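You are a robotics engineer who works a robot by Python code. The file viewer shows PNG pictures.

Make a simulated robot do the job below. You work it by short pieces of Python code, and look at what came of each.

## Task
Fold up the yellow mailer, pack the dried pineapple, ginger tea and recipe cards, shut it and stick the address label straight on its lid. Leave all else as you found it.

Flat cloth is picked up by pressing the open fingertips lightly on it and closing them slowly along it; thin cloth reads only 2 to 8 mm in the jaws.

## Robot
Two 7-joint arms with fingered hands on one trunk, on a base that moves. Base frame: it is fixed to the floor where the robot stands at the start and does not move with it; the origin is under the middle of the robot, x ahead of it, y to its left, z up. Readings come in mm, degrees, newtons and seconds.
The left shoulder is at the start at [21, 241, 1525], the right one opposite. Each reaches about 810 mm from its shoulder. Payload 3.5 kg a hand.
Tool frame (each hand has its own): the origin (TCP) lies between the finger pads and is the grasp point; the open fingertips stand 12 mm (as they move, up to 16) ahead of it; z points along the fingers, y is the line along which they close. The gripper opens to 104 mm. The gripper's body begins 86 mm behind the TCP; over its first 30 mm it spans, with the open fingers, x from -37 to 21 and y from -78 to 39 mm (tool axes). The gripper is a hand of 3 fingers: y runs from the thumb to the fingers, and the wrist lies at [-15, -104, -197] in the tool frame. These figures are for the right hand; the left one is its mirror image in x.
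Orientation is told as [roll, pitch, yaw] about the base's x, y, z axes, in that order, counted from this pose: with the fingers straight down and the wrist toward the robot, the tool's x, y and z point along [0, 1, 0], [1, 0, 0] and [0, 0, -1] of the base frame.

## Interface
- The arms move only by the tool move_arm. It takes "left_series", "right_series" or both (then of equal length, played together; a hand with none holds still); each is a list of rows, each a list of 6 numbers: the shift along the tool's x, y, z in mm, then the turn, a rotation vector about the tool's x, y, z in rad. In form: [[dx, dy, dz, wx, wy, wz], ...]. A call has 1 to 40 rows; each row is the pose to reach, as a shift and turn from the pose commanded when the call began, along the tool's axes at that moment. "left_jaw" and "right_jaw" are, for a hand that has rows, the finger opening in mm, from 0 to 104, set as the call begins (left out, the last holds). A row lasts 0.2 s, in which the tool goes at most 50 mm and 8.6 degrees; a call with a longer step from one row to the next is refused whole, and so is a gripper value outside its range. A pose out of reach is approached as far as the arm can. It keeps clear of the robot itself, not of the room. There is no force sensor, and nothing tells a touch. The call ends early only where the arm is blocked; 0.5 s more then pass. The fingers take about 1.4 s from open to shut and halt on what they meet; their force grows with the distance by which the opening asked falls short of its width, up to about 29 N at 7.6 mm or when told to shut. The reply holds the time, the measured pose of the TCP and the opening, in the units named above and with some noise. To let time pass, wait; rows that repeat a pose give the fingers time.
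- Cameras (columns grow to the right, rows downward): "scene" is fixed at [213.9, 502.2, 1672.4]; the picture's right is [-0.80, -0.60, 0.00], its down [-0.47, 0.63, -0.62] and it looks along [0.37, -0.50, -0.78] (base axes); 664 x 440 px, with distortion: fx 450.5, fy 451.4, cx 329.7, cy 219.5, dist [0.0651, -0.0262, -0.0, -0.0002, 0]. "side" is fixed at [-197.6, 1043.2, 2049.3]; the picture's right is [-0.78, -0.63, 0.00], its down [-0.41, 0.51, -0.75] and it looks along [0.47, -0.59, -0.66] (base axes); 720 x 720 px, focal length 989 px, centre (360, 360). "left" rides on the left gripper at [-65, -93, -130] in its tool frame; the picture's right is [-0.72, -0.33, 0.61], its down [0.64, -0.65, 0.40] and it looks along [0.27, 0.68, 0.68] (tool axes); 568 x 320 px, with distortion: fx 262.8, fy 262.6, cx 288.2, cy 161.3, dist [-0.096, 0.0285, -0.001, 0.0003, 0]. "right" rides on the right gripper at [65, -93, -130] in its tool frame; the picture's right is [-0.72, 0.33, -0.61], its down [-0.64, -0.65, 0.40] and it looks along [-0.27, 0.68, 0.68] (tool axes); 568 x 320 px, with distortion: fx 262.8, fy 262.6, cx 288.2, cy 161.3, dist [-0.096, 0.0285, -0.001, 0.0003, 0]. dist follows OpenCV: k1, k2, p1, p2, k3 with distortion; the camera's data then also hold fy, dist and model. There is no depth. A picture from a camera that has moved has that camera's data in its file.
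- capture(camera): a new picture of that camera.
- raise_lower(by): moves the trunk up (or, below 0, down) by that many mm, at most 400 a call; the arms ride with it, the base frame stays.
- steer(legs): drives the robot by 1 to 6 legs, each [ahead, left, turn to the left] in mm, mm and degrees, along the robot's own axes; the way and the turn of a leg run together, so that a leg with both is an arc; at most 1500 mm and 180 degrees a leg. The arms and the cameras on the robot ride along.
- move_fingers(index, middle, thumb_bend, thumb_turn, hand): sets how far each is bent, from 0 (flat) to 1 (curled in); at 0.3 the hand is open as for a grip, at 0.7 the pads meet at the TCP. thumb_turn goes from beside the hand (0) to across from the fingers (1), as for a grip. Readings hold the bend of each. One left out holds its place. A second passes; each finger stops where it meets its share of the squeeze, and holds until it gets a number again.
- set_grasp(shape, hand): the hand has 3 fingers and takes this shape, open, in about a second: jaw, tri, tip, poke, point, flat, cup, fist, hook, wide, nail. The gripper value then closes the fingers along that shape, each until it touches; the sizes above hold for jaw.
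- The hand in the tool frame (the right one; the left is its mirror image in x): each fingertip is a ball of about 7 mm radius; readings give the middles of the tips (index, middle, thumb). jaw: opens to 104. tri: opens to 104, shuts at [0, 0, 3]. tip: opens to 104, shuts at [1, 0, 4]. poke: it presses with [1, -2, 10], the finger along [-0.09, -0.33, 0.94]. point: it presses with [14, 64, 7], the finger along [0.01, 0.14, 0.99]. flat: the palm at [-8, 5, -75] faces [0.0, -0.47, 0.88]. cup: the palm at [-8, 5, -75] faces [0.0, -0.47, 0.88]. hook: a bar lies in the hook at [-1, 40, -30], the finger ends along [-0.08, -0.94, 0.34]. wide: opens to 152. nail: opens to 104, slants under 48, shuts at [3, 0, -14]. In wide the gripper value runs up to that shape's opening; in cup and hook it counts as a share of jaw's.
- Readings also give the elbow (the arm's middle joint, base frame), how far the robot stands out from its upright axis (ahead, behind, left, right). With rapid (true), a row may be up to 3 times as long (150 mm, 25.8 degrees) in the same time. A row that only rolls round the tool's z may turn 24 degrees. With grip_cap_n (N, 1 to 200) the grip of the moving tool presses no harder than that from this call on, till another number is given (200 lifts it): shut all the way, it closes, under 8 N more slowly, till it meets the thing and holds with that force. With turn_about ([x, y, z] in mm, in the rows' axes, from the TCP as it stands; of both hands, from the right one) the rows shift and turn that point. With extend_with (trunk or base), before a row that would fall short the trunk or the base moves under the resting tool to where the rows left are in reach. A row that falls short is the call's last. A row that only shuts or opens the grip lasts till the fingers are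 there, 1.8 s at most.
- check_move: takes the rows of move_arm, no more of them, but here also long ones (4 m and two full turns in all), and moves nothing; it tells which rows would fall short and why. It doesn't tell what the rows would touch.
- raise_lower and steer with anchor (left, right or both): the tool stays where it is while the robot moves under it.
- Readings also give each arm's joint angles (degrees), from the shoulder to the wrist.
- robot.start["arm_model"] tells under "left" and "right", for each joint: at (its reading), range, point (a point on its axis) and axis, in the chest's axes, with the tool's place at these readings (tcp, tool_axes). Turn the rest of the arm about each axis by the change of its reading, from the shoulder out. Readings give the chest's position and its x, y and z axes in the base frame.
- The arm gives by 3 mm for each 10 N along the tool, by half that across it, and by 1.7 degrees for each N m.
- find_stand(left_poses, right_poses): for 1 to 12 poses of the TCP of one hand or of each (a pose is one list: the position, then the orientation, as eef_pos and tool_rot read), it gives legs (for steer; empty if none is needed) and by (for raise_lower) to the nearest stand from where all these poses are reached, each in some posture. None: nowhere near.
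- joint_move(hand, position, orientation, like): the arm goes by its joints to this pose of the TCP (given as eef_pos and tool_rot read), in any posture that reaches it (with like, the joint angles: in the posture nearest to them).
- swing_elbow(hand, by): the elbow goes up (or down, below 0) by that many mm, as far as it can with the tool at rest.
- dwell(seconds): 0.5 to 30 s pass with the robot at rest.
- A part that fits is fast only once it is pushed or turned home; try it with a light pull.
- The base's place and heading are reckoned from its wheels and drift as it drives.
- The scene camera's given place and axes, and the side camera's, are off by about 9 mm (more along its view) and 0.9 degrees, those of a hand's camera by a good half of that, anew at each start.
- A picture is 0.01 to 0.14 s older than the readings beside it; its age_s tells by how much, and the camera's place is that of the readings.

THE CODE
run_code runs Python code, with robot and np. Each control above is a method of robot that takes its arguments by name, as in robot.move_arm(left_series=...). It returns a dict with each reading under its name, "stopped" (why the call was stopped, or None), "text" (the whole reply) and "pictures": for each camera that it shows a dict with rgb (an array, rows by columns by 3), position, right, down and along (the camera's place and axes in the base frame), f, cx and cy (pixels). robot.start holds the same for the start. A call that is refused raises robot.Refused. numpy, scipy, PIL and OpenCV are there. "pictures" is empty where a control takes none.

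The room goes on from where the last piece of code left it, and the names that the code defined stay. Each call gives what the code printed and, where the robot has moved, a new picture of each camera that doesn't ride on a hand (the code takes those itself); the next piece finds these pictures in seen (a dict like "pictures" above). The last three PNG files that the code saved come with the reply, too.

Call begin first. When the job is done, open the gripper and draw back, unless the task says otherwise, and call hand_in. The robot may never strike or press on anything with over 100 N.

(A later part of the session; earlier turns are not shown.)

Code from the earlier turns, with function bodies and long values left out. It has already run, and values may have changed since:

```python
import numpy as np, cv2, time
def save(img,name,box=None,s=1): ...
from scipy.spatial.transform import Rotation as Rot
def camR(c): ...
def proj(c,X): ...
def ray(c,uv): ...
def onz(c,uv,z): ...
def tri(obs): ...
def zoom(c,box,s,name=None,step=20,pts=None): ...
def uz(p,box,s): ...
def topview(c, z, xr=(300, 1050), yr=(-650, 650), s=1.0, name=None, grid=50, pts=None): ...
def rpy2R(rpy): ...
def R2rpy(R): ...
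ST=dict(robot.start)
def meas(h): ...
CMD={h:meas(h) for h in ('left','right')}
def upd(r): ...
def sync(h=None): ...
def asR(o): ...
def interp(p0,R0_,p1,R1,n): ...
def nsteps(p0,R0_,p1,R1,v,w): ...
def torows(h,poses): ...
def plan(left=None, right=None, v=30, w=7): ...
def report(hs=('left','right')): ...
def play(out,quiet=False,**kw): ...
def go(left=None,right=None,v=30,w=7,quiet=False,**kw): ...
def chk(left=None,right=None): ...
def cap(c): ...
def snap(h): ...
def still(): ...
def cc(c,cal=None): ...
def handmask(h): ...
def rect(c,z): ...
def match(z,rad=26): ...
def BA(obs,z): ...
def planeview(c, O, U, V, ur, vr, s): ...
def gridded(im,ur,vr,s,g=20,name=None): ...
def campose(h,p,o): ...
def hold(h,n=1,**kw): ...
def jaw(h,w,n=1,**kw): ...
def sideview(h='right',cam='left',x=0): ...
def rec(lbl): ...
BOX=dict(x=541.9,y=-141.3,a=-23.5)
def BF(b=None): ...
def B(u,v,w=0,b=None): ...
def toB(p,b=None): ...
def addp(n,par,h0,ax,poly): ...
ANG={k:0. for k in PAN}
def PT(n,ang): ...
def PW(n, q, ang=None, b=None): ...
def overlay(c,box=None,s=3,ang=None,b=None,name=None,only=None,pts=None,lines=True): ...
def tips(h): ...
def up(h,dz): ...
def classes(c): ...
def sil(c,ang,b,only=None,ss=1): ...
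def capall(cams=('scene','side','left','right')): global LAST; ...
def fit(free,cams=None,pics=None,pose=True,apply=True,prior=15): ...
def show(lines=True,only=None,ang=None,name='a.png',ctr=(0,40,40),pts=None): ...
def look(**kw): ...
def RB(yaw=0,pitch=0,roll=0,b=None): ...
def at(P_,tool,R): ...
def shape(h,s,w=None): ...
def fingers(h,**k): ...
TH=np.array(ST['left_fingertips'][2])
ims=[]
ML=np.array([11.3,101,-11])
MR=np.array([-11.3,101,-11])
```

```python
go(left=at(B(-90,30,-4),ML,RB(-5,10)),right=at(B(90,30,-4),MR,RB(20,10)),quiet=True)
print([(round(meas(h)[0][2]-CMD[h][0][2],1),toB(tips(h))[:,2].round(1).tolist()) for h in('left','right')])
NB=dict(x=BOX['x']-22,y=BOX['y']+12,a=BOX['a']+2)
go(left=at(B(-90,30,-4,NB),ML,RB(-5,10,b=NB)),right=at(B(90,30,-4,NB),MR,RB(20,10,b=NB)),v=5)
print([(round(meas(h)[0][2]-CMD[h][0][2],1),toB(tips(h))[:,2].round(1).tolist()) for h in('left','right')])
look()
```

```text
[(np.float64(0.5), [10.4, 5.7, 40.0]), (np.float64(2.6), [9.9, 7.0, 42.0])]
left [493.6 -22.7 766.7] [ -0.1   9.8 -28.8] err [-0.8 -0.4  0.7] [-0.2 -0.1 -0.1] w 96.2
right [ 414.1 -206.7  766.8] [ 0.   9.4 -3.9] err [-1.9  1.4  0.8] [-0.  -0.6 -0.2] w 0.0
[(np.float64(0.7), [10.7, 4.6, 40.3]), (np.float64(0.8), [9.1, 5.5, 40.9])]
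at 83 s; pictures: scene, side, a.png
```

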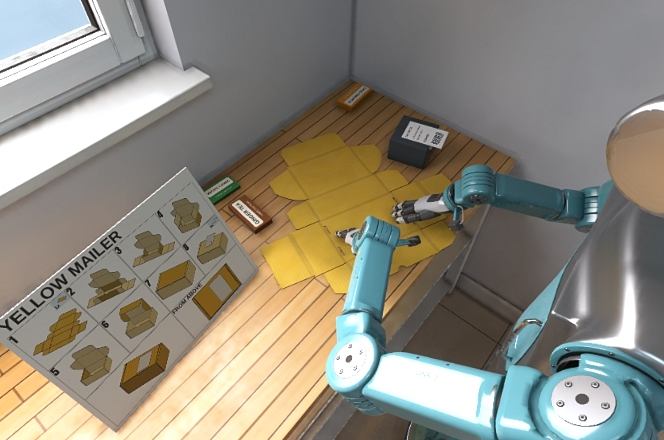

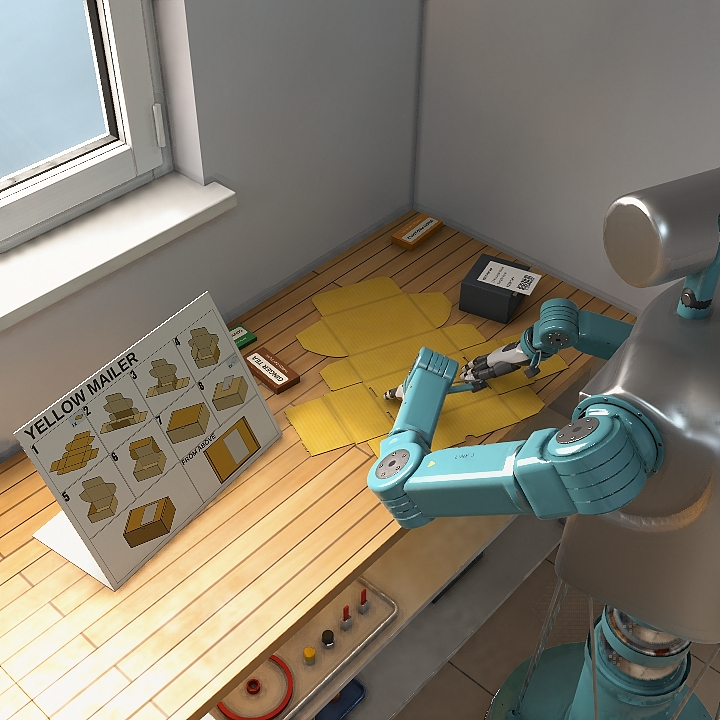

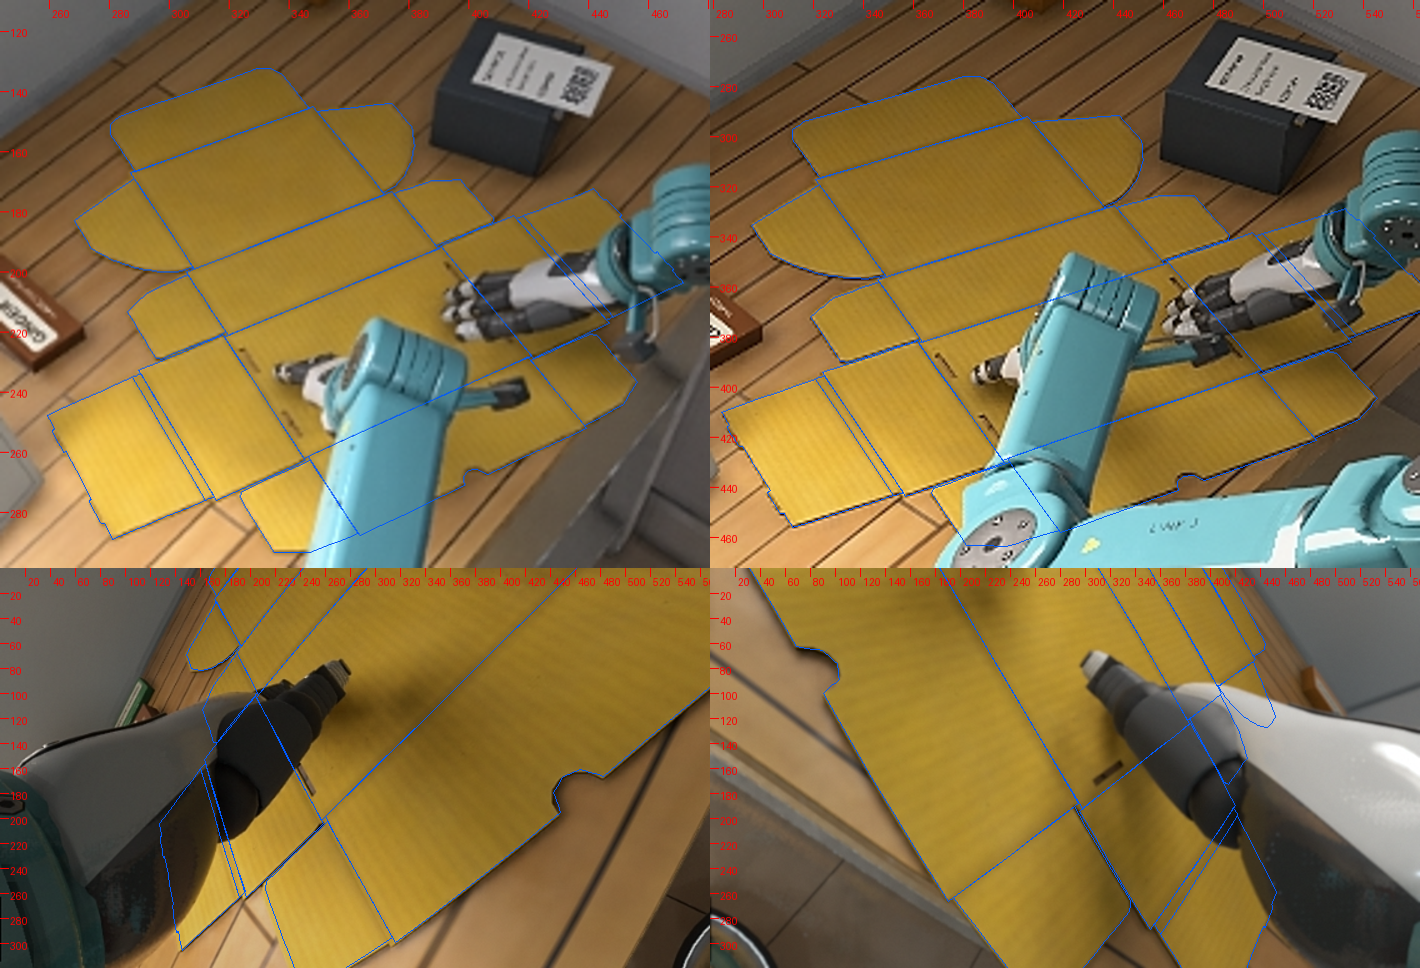

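```python
def rel(h,d,db=False):
    p,R=CMD[h]; d=np.array(d,float)
    return (p+(BF()[1]@d if db else d),R)
def st(): print([(np.round(meas(h)[0]-CMD[h][0],1).tolist(),np.degrees(Rot.from_matrix(meas(h)[1]@CMD[h][1].T).as_rotvec()).round(1).tolist(),toB(tips(h)).round(1).tolist()) for h in('left','right')])
for i in range(2):
    go(left=rel('left',[0,0,-3]),right=rel('right',[0,0,-3]),quiet=True); st()
go(left=rel('left',[-20,8,0]),right=rel('right',[-20,8,0]),v=5,quiet=True); st()
look()
```

```text
[([0.8, -2.3, 2.7], [-0.4, -0.8, -0.1], [[-68.2, -0.5, 10.9], [-90.2, 9.8, 4.1], [-40.0, -37.4, 40.0]]), ([-1.7, 1.3, 2.9], [-0.1, -0.8, -0.3], [[69.1, -7.1, 8.5], [85.1, 13.2, 5.3], [53.0, -47.4, 40.2]])]
[([-1.2, -2.0, 1.6], [-0.3, -0.7, -0.0], [[-67.8, -2.4, 6.6], [-89.5, 10.6, 5.2], [-39.4, -39.2, 35.7]]), ([-2.1, 2.0, 3.8], [-0.1, -1.2, -0.1], [[68.3, -8.0, 7.1], [84.0, 12.5, 4.5], [52.4, -48.6, 38.5]])]
[([0.4, -1.7, 3.1], [-0.5, -0.9, -0.0], [[-67.3, -22.6, 8.5], [-88.3, -9.1, 4.2], [-39.0, -59.5, 37.5]]), ([-0.9, 1.2, 4.6], [-0.1, -1.3, 0.1], [[69.7, -28.2, 8.1], [85.3, -7.6, 5.4], [54.0, -68.9, 39.4]])]
at 85 s; pictures: scene, side, a.png
```

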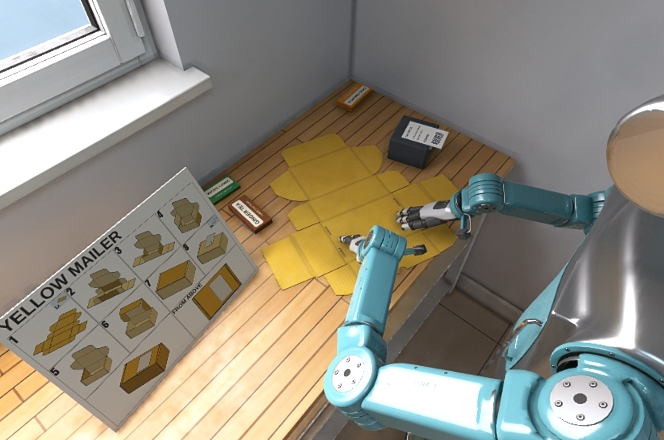

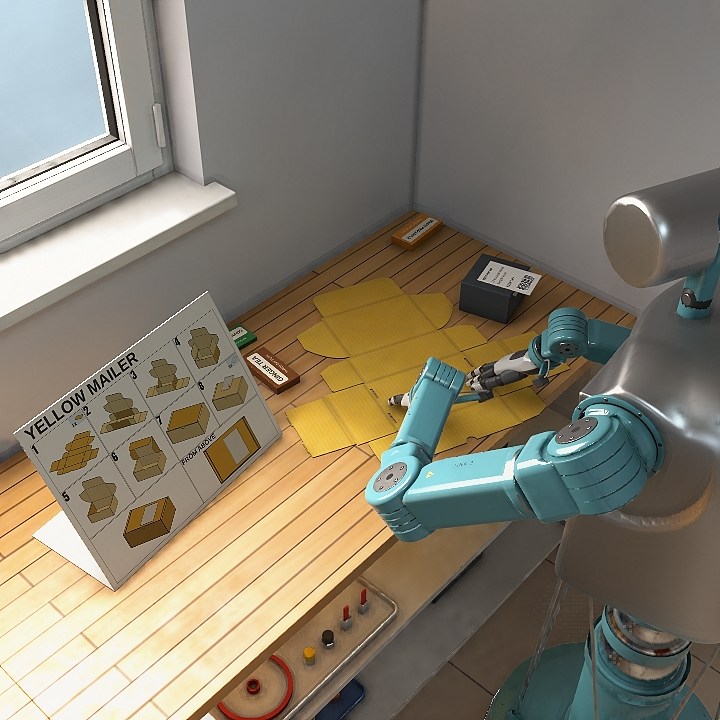

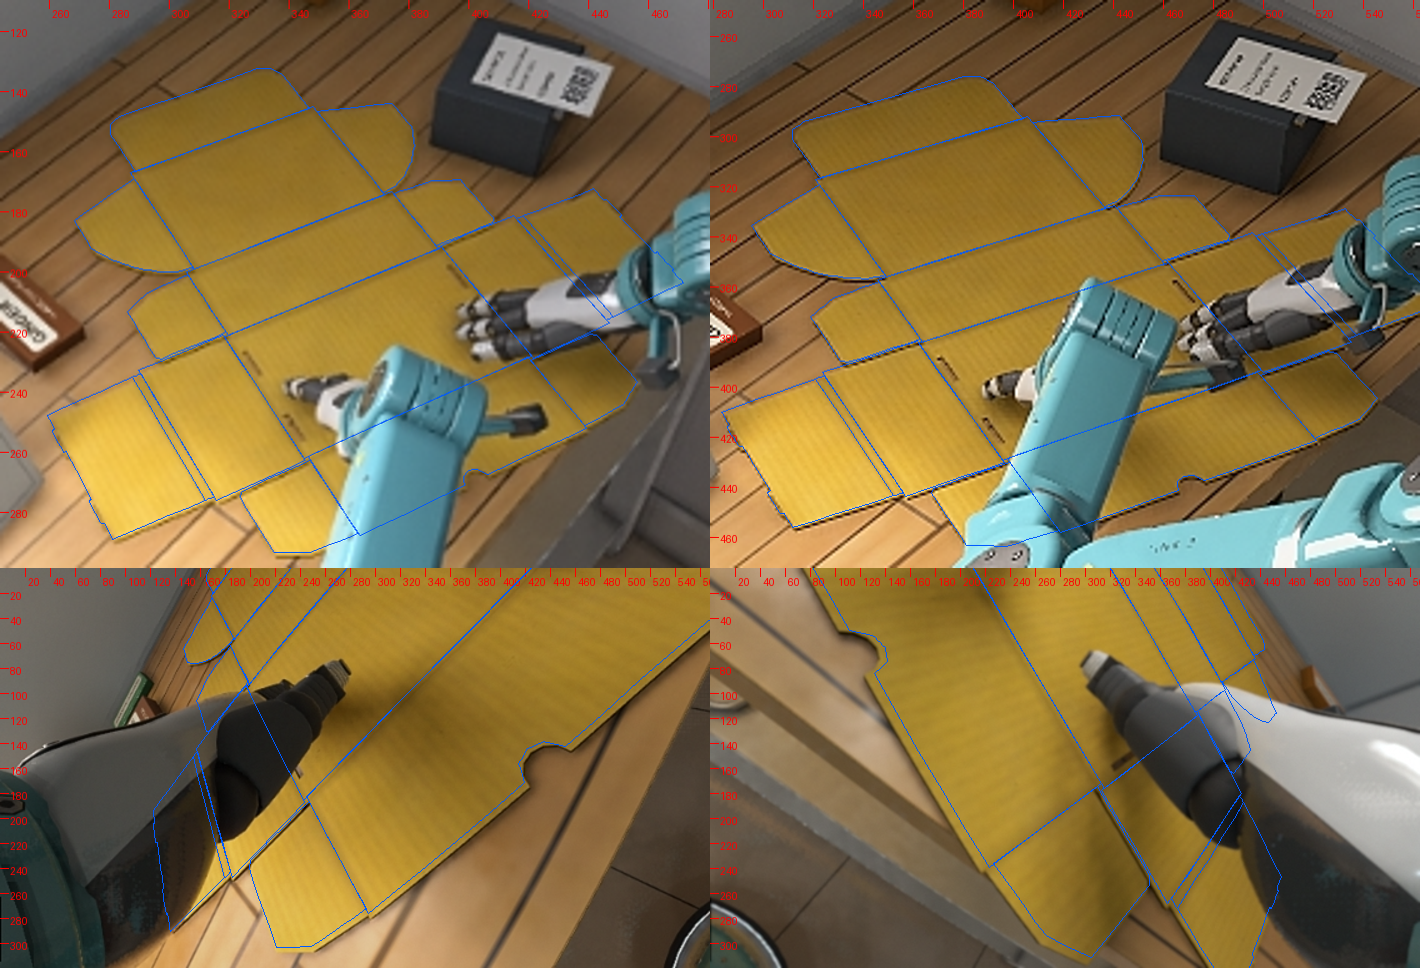

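```python
go(left=up('left',45),right=up('right',45),quiet=True)
capall(); fit([],cams=['scene','left','right'])
ML=np.array([11.2,106,-18.8]); MR=np.array([-11.4,105.6,-19.5])
def nl(w,b=None,v=83): return at(B(-185,v,w,b),ML,RB(0,12,b=b))
def nr(w,b=None,v=83): return at(B(185,v,w,b),MR,RB(15,12,b=b))
t=chk(left=[nl(40),nl(0)],right=[nr(40),nr(0)])
if 'every row' in t:
    go(left=nl(35),right=nr(35),quiet=True); go(left=nl(10),right=nr(10),quiet=True); st()
    go(left=nl(0),right=nr(0),quiet=True); st()
    look(pts=[B(-185,83,0),B(185,83,0)])
```

```text
fit {'x': 542.6, 'y': -141.7, 'a': -25.9} {} cost 87
every row is in reach
left fingertips at the last pose, as now bent (base frame): [[680.0, -28.0, 770.0], [696.0, -13.0, 762.0], [636.0, -40.0, 801.0]]
right fingertips at the last pose, as now bent (base frame): [[528.0, -318.0, 768.0], [534.0, -341.0, 762.0], [503.0, -283.0, 801.0]]
[([-1.9, -0.3, 0.1], [-0.0, 0.2, -0.1], [[-161.5, 72.7, 16.9], [-181.7, 77.6, 6.6], [-131.4, 38.9, 47.9]]), ([-1.9, 1.8, 0.0], [0.2, 0.2, 0.1], [[165.4, 63.9, 13.8], [183.5, 80.1, 8.5], [144.4, 27.3, 47.2]])]
[([-1.1, -1.4, 1.9], [-0.3, -0.9, -0.1], [[-160.9, 73.9, 10.6], [-182.7, 80.7, 2.4], [-130.7, 39.5, 40.8]]), ([-3.0, 2.4, 0.6], [0.3, -0.3, 0.2], [[165.2, 62.6, 5.1], [183.1, 80.8, 1.4], [144.4, 25.8, 38.3]])]
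at 89 s; pictures: scene, side, a.png
```

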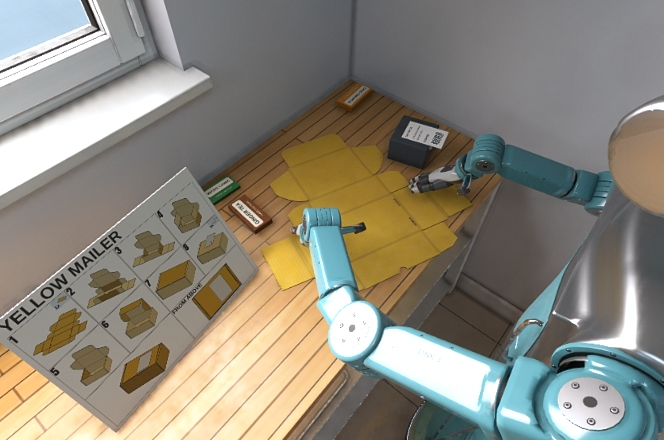

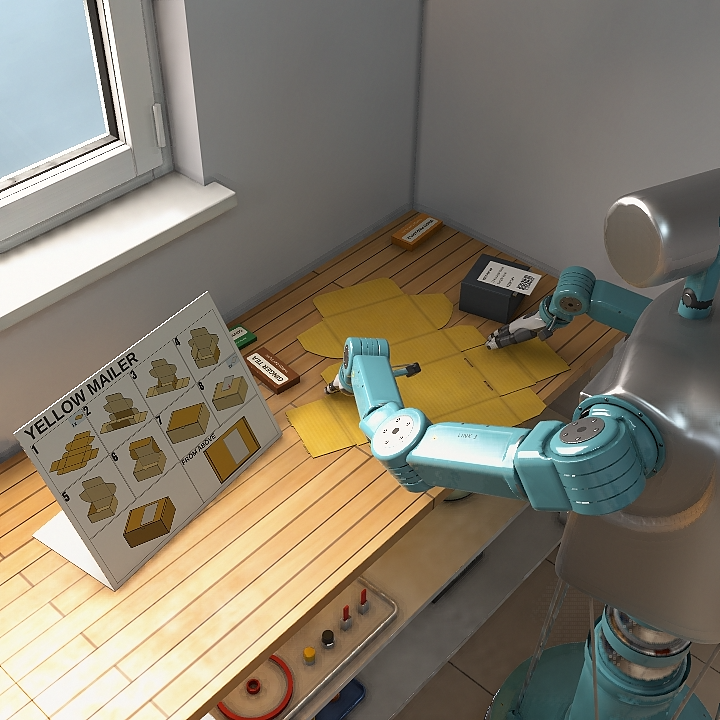

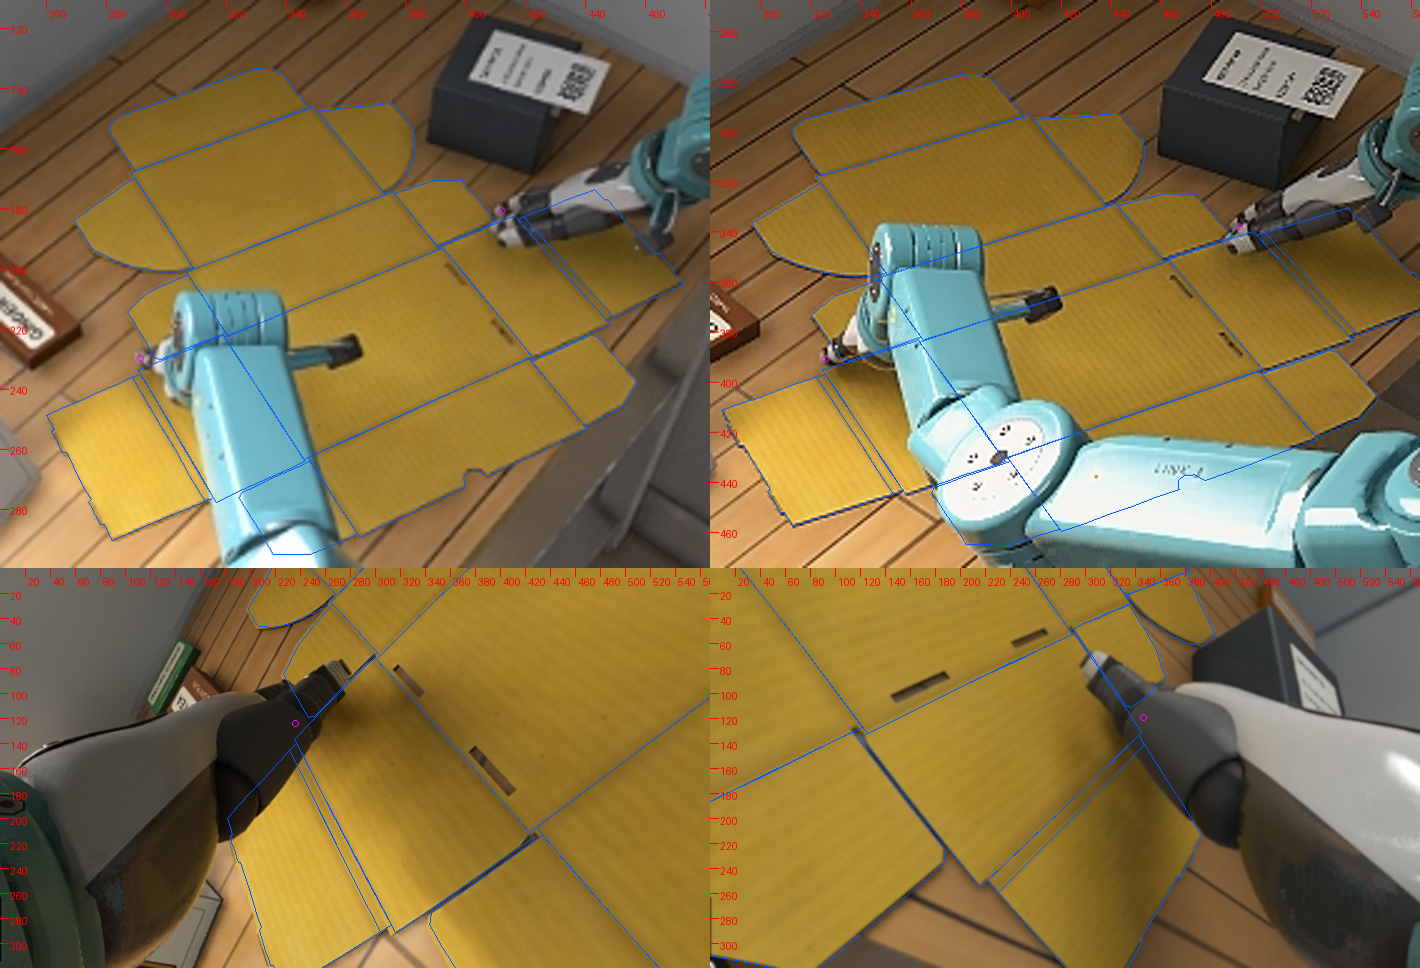

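```python
NB=dict(x=482,y=-110,a=-19)
go(left=nl(0.5,v=76),right=nr(0.5,v=76),quiet=True,v=5)
go(left=nl(0.5,NB,76),right=nr(0.5,NB,76),quiet=True,v=7); st()
go(left=rel('left',[3,0,50]),right=rel('right',[3,0,50]),quiet=True)
BOX.update(NB); capall(); fit([],cams=['scene','left','right']); show()
```

```text
[([1.1, -0.6, 1.2], [0.1, -0.3, 0.1], [[-171.8, -19.8, 9.1], [-194.2, -14.0, 2.0], [-137.6, -49.8, 39.7]]), ([-3.9, 2.6, 0.8], [0.1, -0.4, -0.1], [[155.3, 6.5, 7.3], [170.3, 23.4, 1.6], [139.0, -33.2, 39.1]])]
fit {'x': 477.7, 'y': -111.3, 'a': -19.9} {} cost 195
at 94 s; pictures: scene, side, a.png
```

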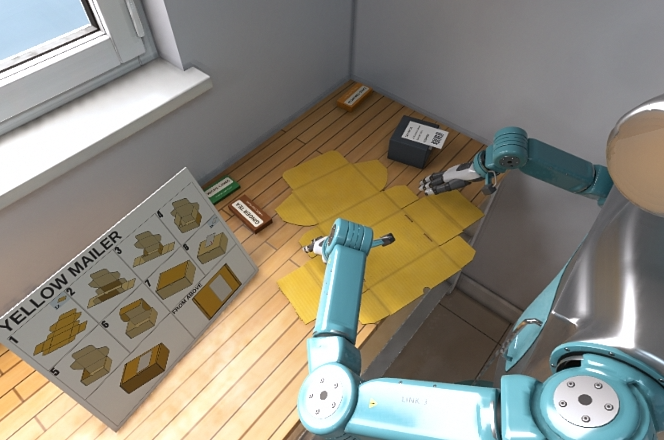

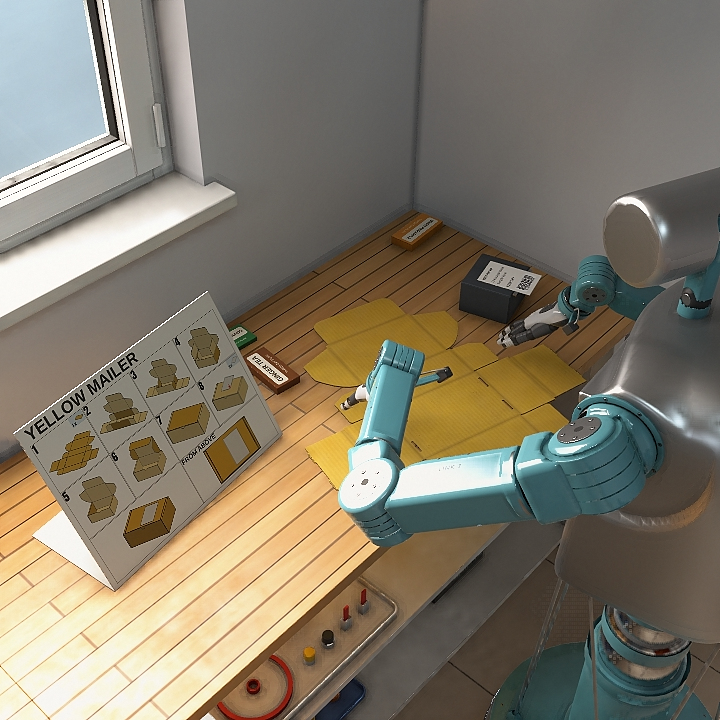

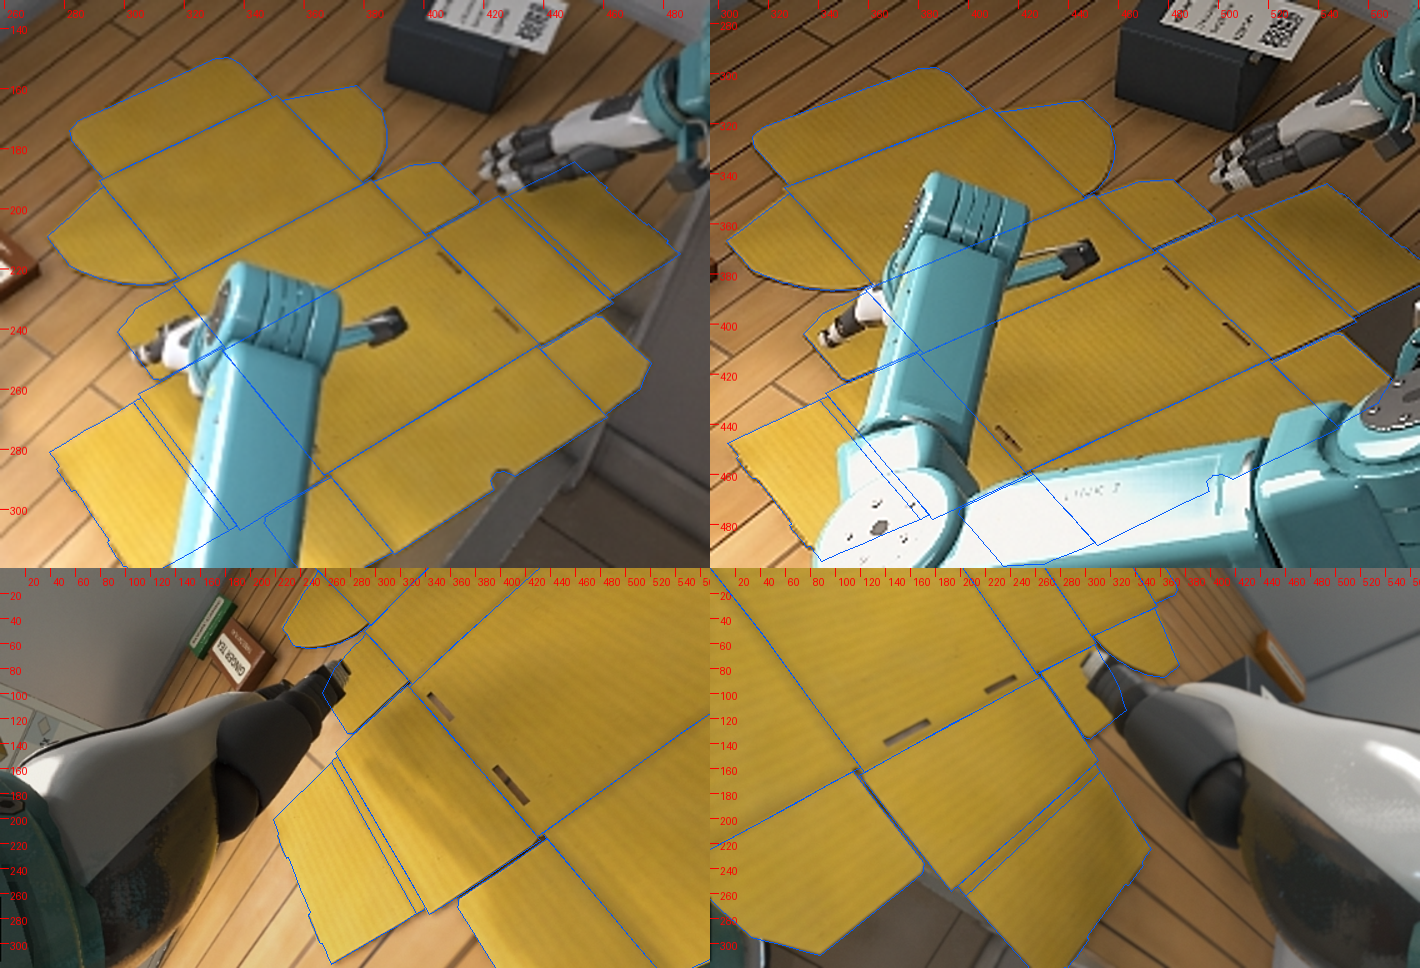

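```python
shape('left','jaw',70); shape('right','nail',40); fingers('right',index=0.0); still()
THR=np.array(ST['right_fingertips'][2]); print(ST['right_fingertips'])
def arcF(th,r=70,off=8):
    t=np.radians(th); return (-70-r*np.cos(t)-off*np.sin(t), r*np.sin(t)-off*np.cos(t))
RF=RB(5,-15)
HL=lambda w:(B(-45,28,w),RB(-55))
t=chk(left=[HL(50),HL(7)],right=[at(B(60,-175,60),THR,RF),at(B(60,-175,-15),THR,RF)])
if 'every row' in t:
    go(left=HL(50),right=at(B(60,-175,60),THR,RF),quiet=True)
    go(left=HL(14),right=at(B(60,-175,-13),THR,RF),quiet=True)
    go(left=HL(5.5),right=at(B(60,-142,-13),THR,RF),quiet=True,v=10); st()
    go(right=[at(B(60,*arcF(th,72)),THR,RF) for th in range(0,46,5)],quiet=True); st()
    ANG['F']=45; look(ctr=(0,-40,20))
```

```text
left jaw [0.44, 0.43, 0.44, 0.99] [[-6.0, 40.1, 3.3], [10.7, 42.2, 4.2], [0.3, -40.3, 2.8]]
right nail [0.64, 0.93, 0.43, 1.0] [[0.4, 28.7, -13.7], [-8.5, -3.5, -47.1], [1.0, -27.7, -14.6]]
right [0.32, 0.93, 0.42, 1.0] [[8.5, 63.5, -9.0], [-8.5, -3.5, -47.1], [1.0, -27.7, -14.6]]
[[9.2, 78.9, -14.7], [-8.5, -3.5, -47.1], [1.0, -27.7, -14.6]]
right hand would fall short: row 1, 2 (row 1: the arm would meet the robot's body; short by 25.0 mm and 4.0 degrees; another posture of the arm reaches the last pose; with extend_with the robot looks for a place from which the rows are in reach)
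left fingertips at the last pose, as now bent (base frame): [[524.0, -121.0, 766.0], [541.0, -117.0, 766.0], [508.0, -38.0, 767.0]]
right fingertips at the last pose, as now bent (base frame): [[392.0, -124.0, 777.0], [302.0, -119.0, 787.0], [290.0, -106.0, 750.0]]
at 101 s; pictures: scene, side
```

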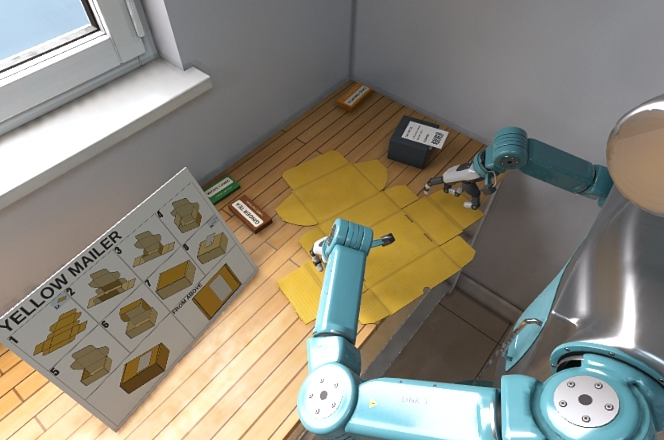

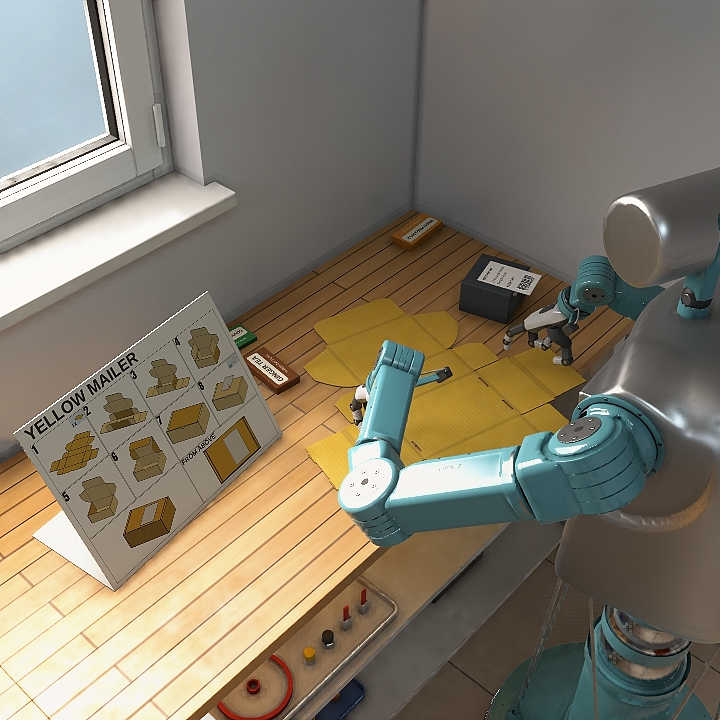

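```python
upd(robot.dwell(seconds=1)); print(ST['right_fingertips'])
for yaw in (25,35,45):
    RF=RB(yaw,-12); UF=70
    t=chk(left=[HL(50),HL(7)],right=[at(B(UF,-172,60),THR,RF),at(B(UF,-172,-15),THR,RF)])
    if 'every row' in t: break
if 'every row' in t:
    print(yaw)
    go(left=HL(50),right=at(B(UF,-172,60),THR,RF),quiet=True)
    go(left=HL(14),right=at(B(UF,-172,-13),THR,RF),quiet=True)
    go(left=HL(5.5),right=at(B(UF,-143,-13),THR,RF),quiet=True,v=10); st()
    go(right=[at(B(UF,*arcF(th,73)),THR,RF) for th in range(0,46,5)],quiet=True); st()
    ANG['F']=45; look(ctr=(0,-40,20))
```

```text
[[11.1, 95.0, -24.4], [-8.5, -3.5, -47.1], [1.0, -27.7, -14.6]]
every row is in reach
left fingertips at the last pose, as now bent (base frame): [[524.0, -121.0, 766.0], [541.0, -117.0, 766.0], [508.0, -38.0, 767.0]]
right fingertips at the last pose, as now bent (base frame): [[406.0, -96.0, 784.0], [307.0, -125.0, 786.0], [289.0, -117.0, 750.0]]
25
[([1.9, -2.7, 5.3], [-0.3, 0.0, 0.1], [[-6.0, 49.1, 7.2], [-17.2, 62.3, 7.8], [-79.5, 4.7, 7.6]]), ([-3.1, 0.6, 1.8], [-0.1, 0.3, 0.1], [[10.4, -41.8, 23.7], [71.8, -126.6, 25.7], [70.5, -146.1, -11.0]])]
[([2.0, -4.1, 7.1], [0.1, -0.1, 0.3], [[-3.8, 51.2, 8.5], [-12.5, 65.7, 8.0], [-78.1, 5.1, 9.7]]), ([-2.5, 2.0, 1.3], [0.0, -0.1, 0.3], [[8.8, -26.4, 82.8], [70.6, -111.0, 84.0], [69.6, -130.8, 47.1]])]
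at 109 s; pictures: scene, side, a.png
```

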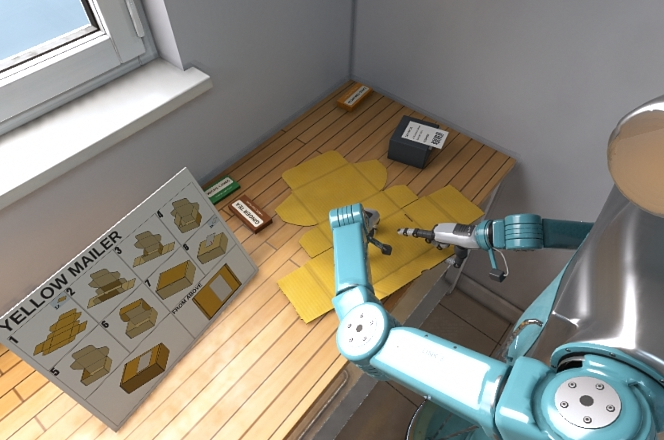

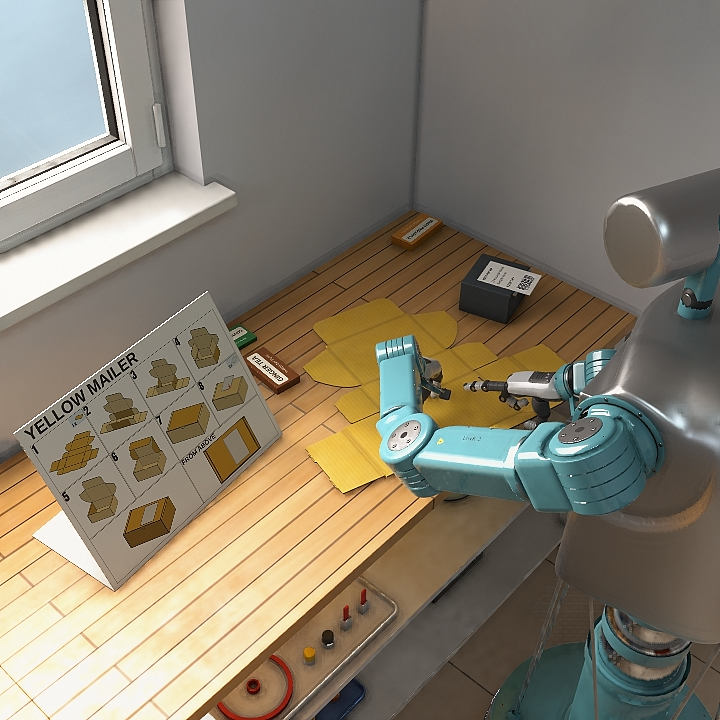

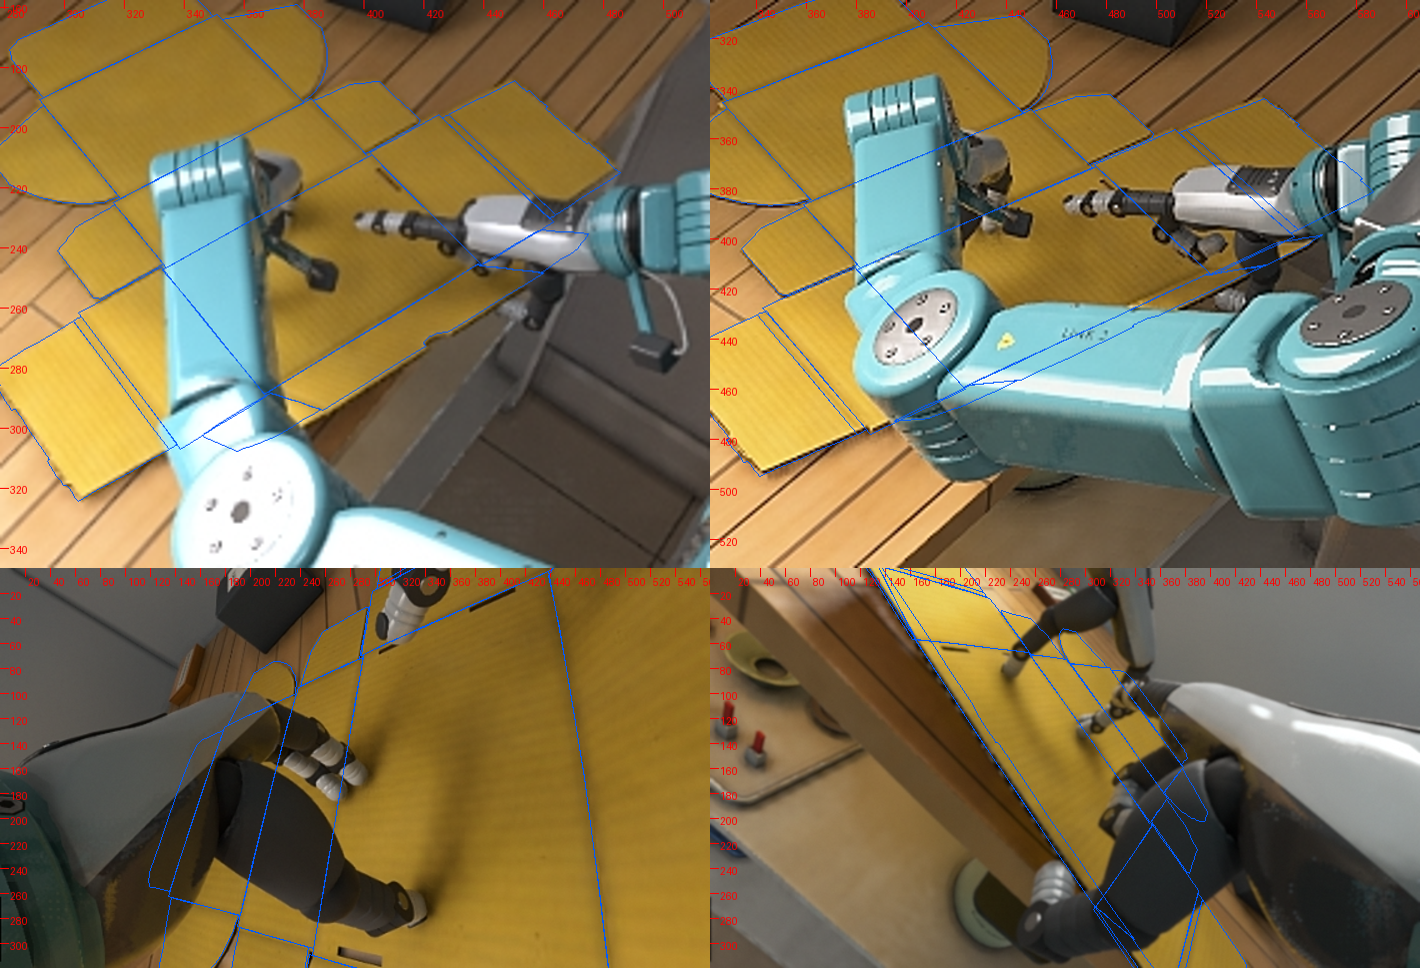

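```python
go(right=[at(B(UF,*arcF(th,73-(th-45)/9)),THR,RF) for th in range(50,91,5)],quiet=True); st()
ANG['F']=90; look(ctr=(0,-40,20),name='b.png')
go(right=[at(B(UF,*arcF(th,70)),THR,RF) for th in range(85,34,-10)],quiet=True); st()
upd(robot.dwell(seconds=1.5))
capall(); ANG['F']=65; fit(['F'],cams=['scene','left','right']); show(ctr=(0,-40,20))
```

```text
[([0.7, -2.4, 5.4], [-0.3, -0.2, 0.2], [[-7.9, 47.9, 6.6], [-15.3, 62.6, 7.0], [-74.5, 7.3, 7.6]]), ([-4.4, 2.7, 1.8], [0.2, 0.0, 0.2], [[8.9, 21.0, 105.2], [70.6, -63.6, 106.6], [68.2, -84.5, 69.3]])]
[([0.8, -2.6, 5.4], [-0.3, -0.2, 0.2], [[-7.9, 48.1, 7.3], [-15.1, 62.8, 7.0], [-74.3, 7.4, 7.6]]), ([-2.7, 2.6, 0.5], [-0.0, 0.2, 0.2], [[8.3, -31.2, 69.2], [69.9, -115.8, 71.0], [68.7, -136.2, 34.8]])]
fit {'x': 478.9, 'y': -113.6, 'a': -18.4} {'F': 49.2} cost 196
at 115 s; pictures: scene, side, b.png, a.png
```

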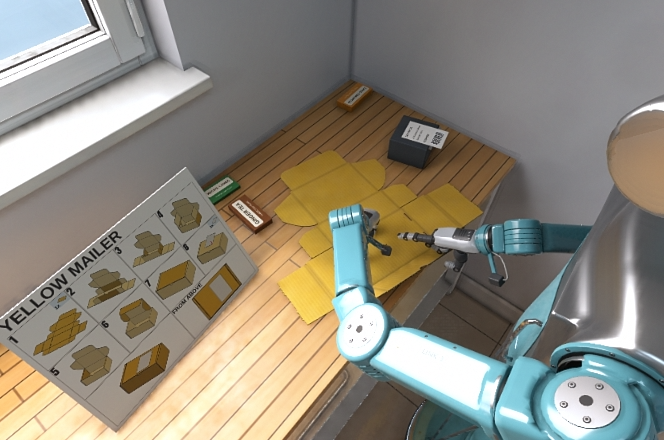

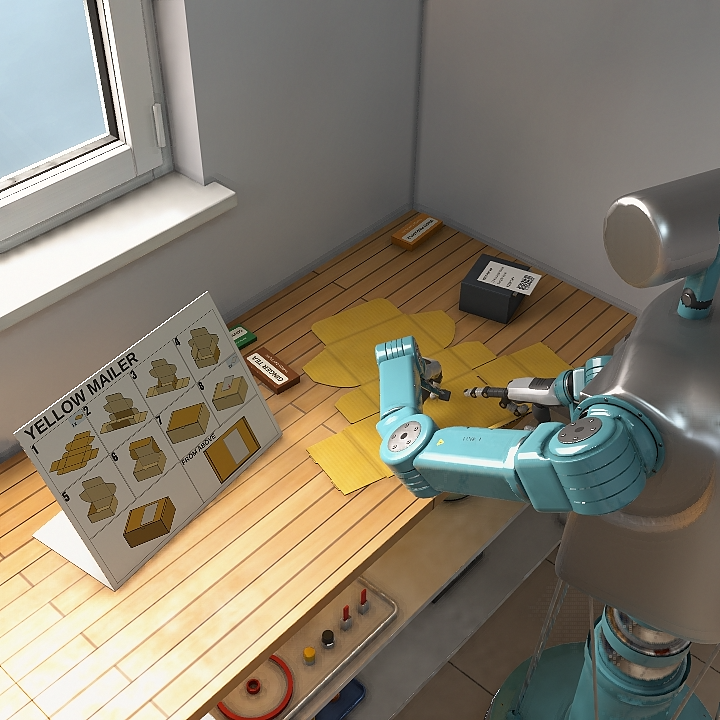

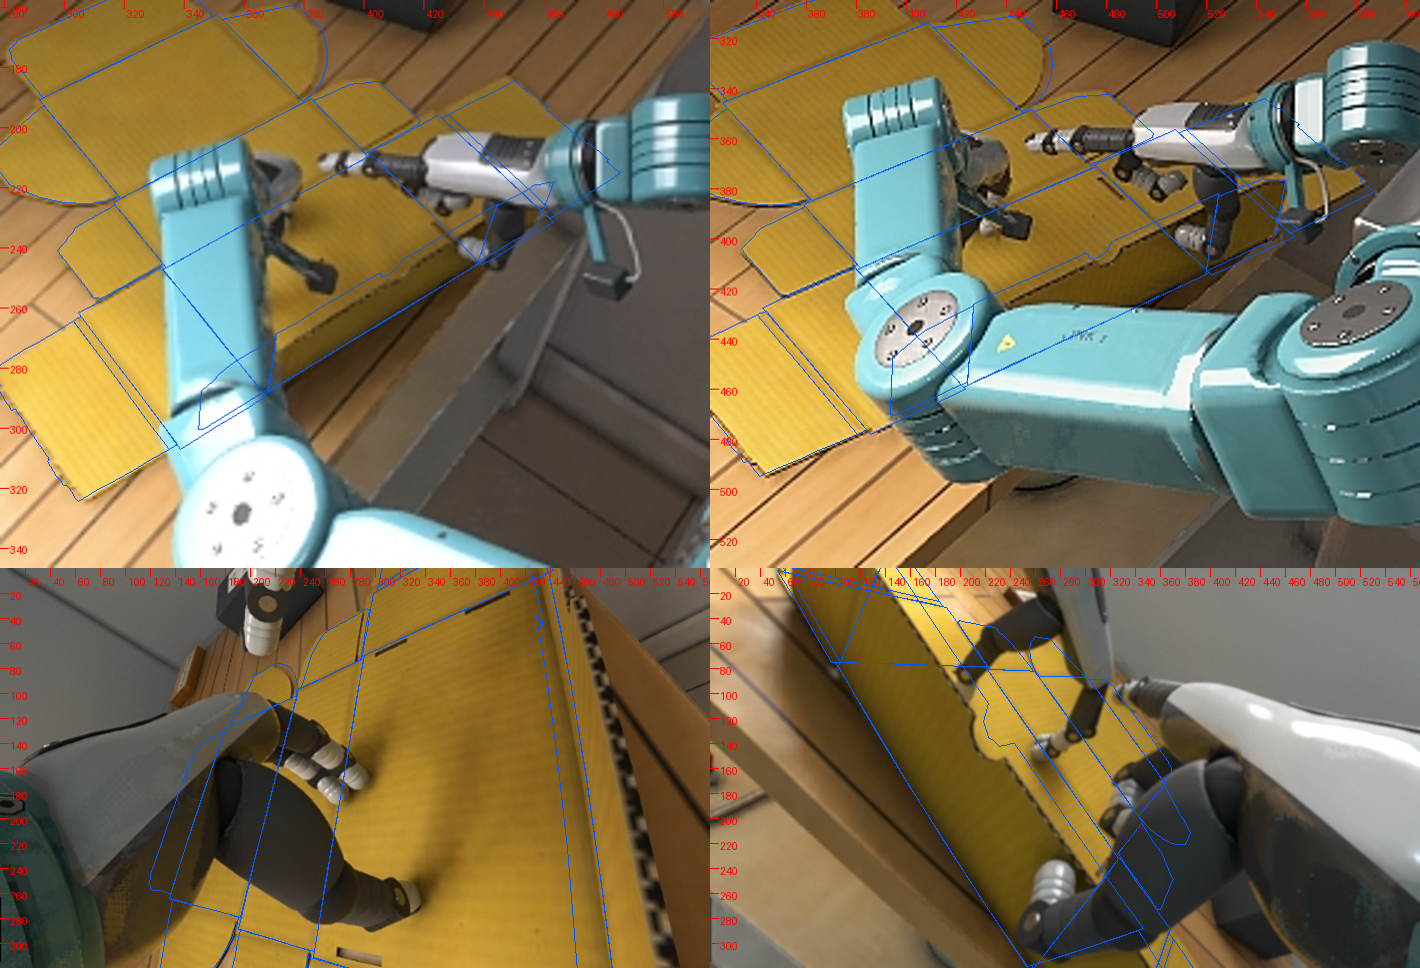

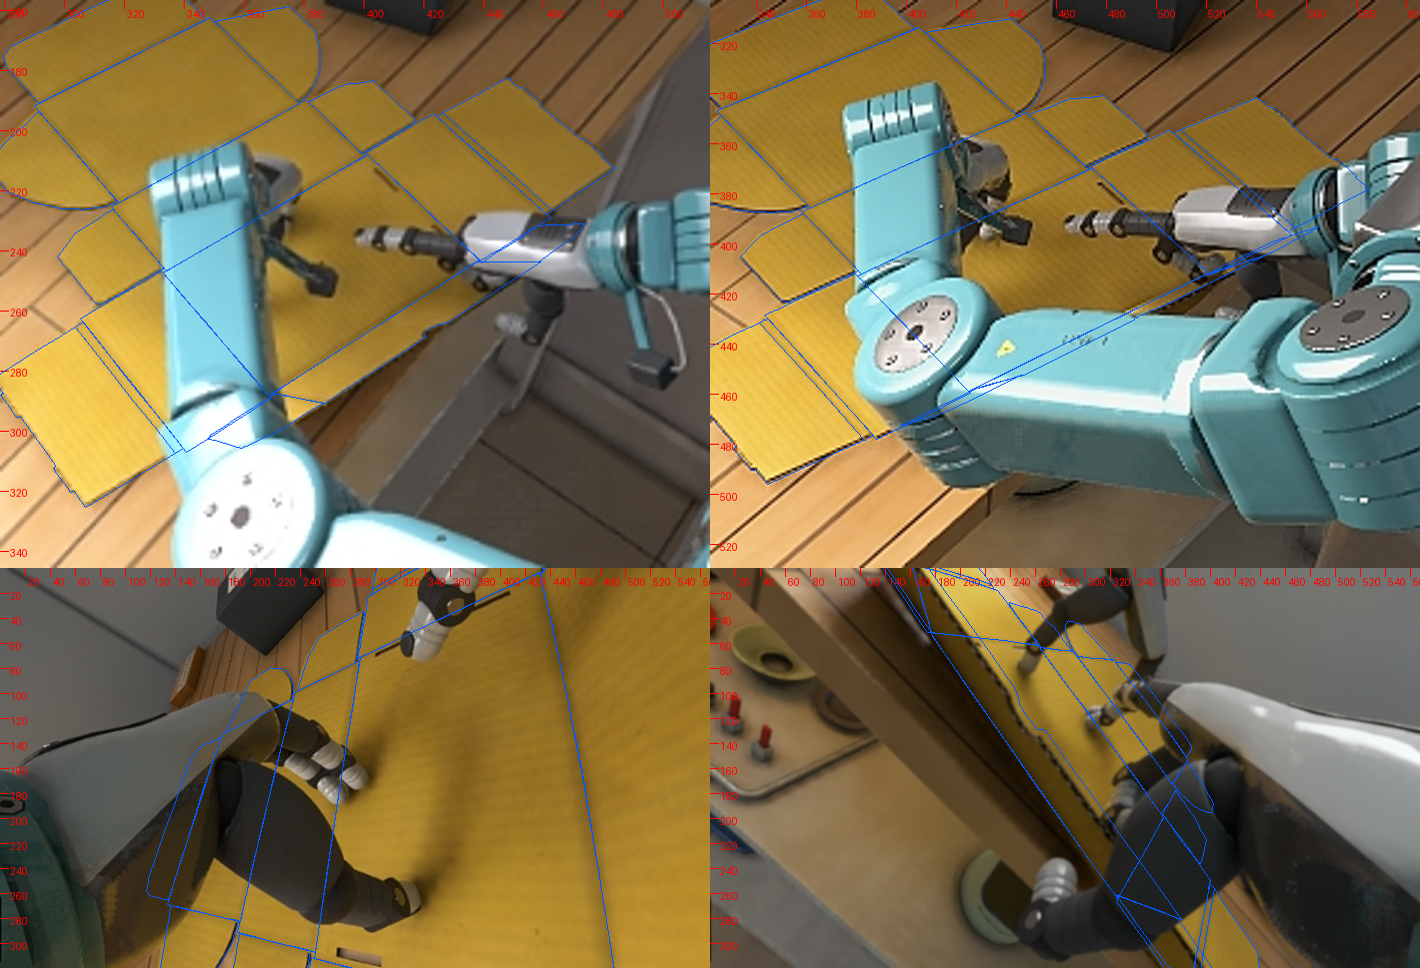

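```python
BOX.update(x=478.9,y=-113.6,a=-18.4)
go(right=[at(B(UF,*arcF(th,70,5)),THR,RF) for th in range(45,106,5)],quiet=True); st()
ANG['F']=105; look(ctr=(0,-40,20),name='b.png')
go(right=[at(B(UF,-90,72),THR,RF),at(B(UF,-160,72),THR,RF)],quiet=True,v=12); st()
upd(robot.dwell(seconds=1.5))
capall(); ANG['F']=75; fit(['F'],cams=['scene','left','right'],pose=False); show(ctr=(0,-40,20))
```

```text
[([1.0, -2.8, 5.4], [-0.3, -0.2, 0.3], [[-8.3, 46.7, 7.3], [-15.2, 61.7, 7.0], [-75.7, 7.8, 7.6]]), ([-2.3, 0.9, 2.3], [-0.0, 0.3, 0.1], [[12.5, 46.7, 106.1], [71.7, -39.6, 108.1], [69.2, -60.7, 71.2]])]
[([1.0, -2.8, 5.4], [-0.3, -0.2, 0.2], [[-7.0, 47.9, 7.0], [-15.1, 61.2, 8.3], [-75.8, 7.8, 7.6]]), ([-1.2, 1.1, 0.1], [0.1, 0.2, 0.1], [[12.0, -55.6, 107.2], [71.3, -142.0, 109.0], [69.2, -162.2, 72.0]])]
fit {'x': 478.9, 'y': -113.6, 'a': -18.4} {'F': 67.6} cost 236
at 122 s; pictures: scene, side, b.png, a.png
```

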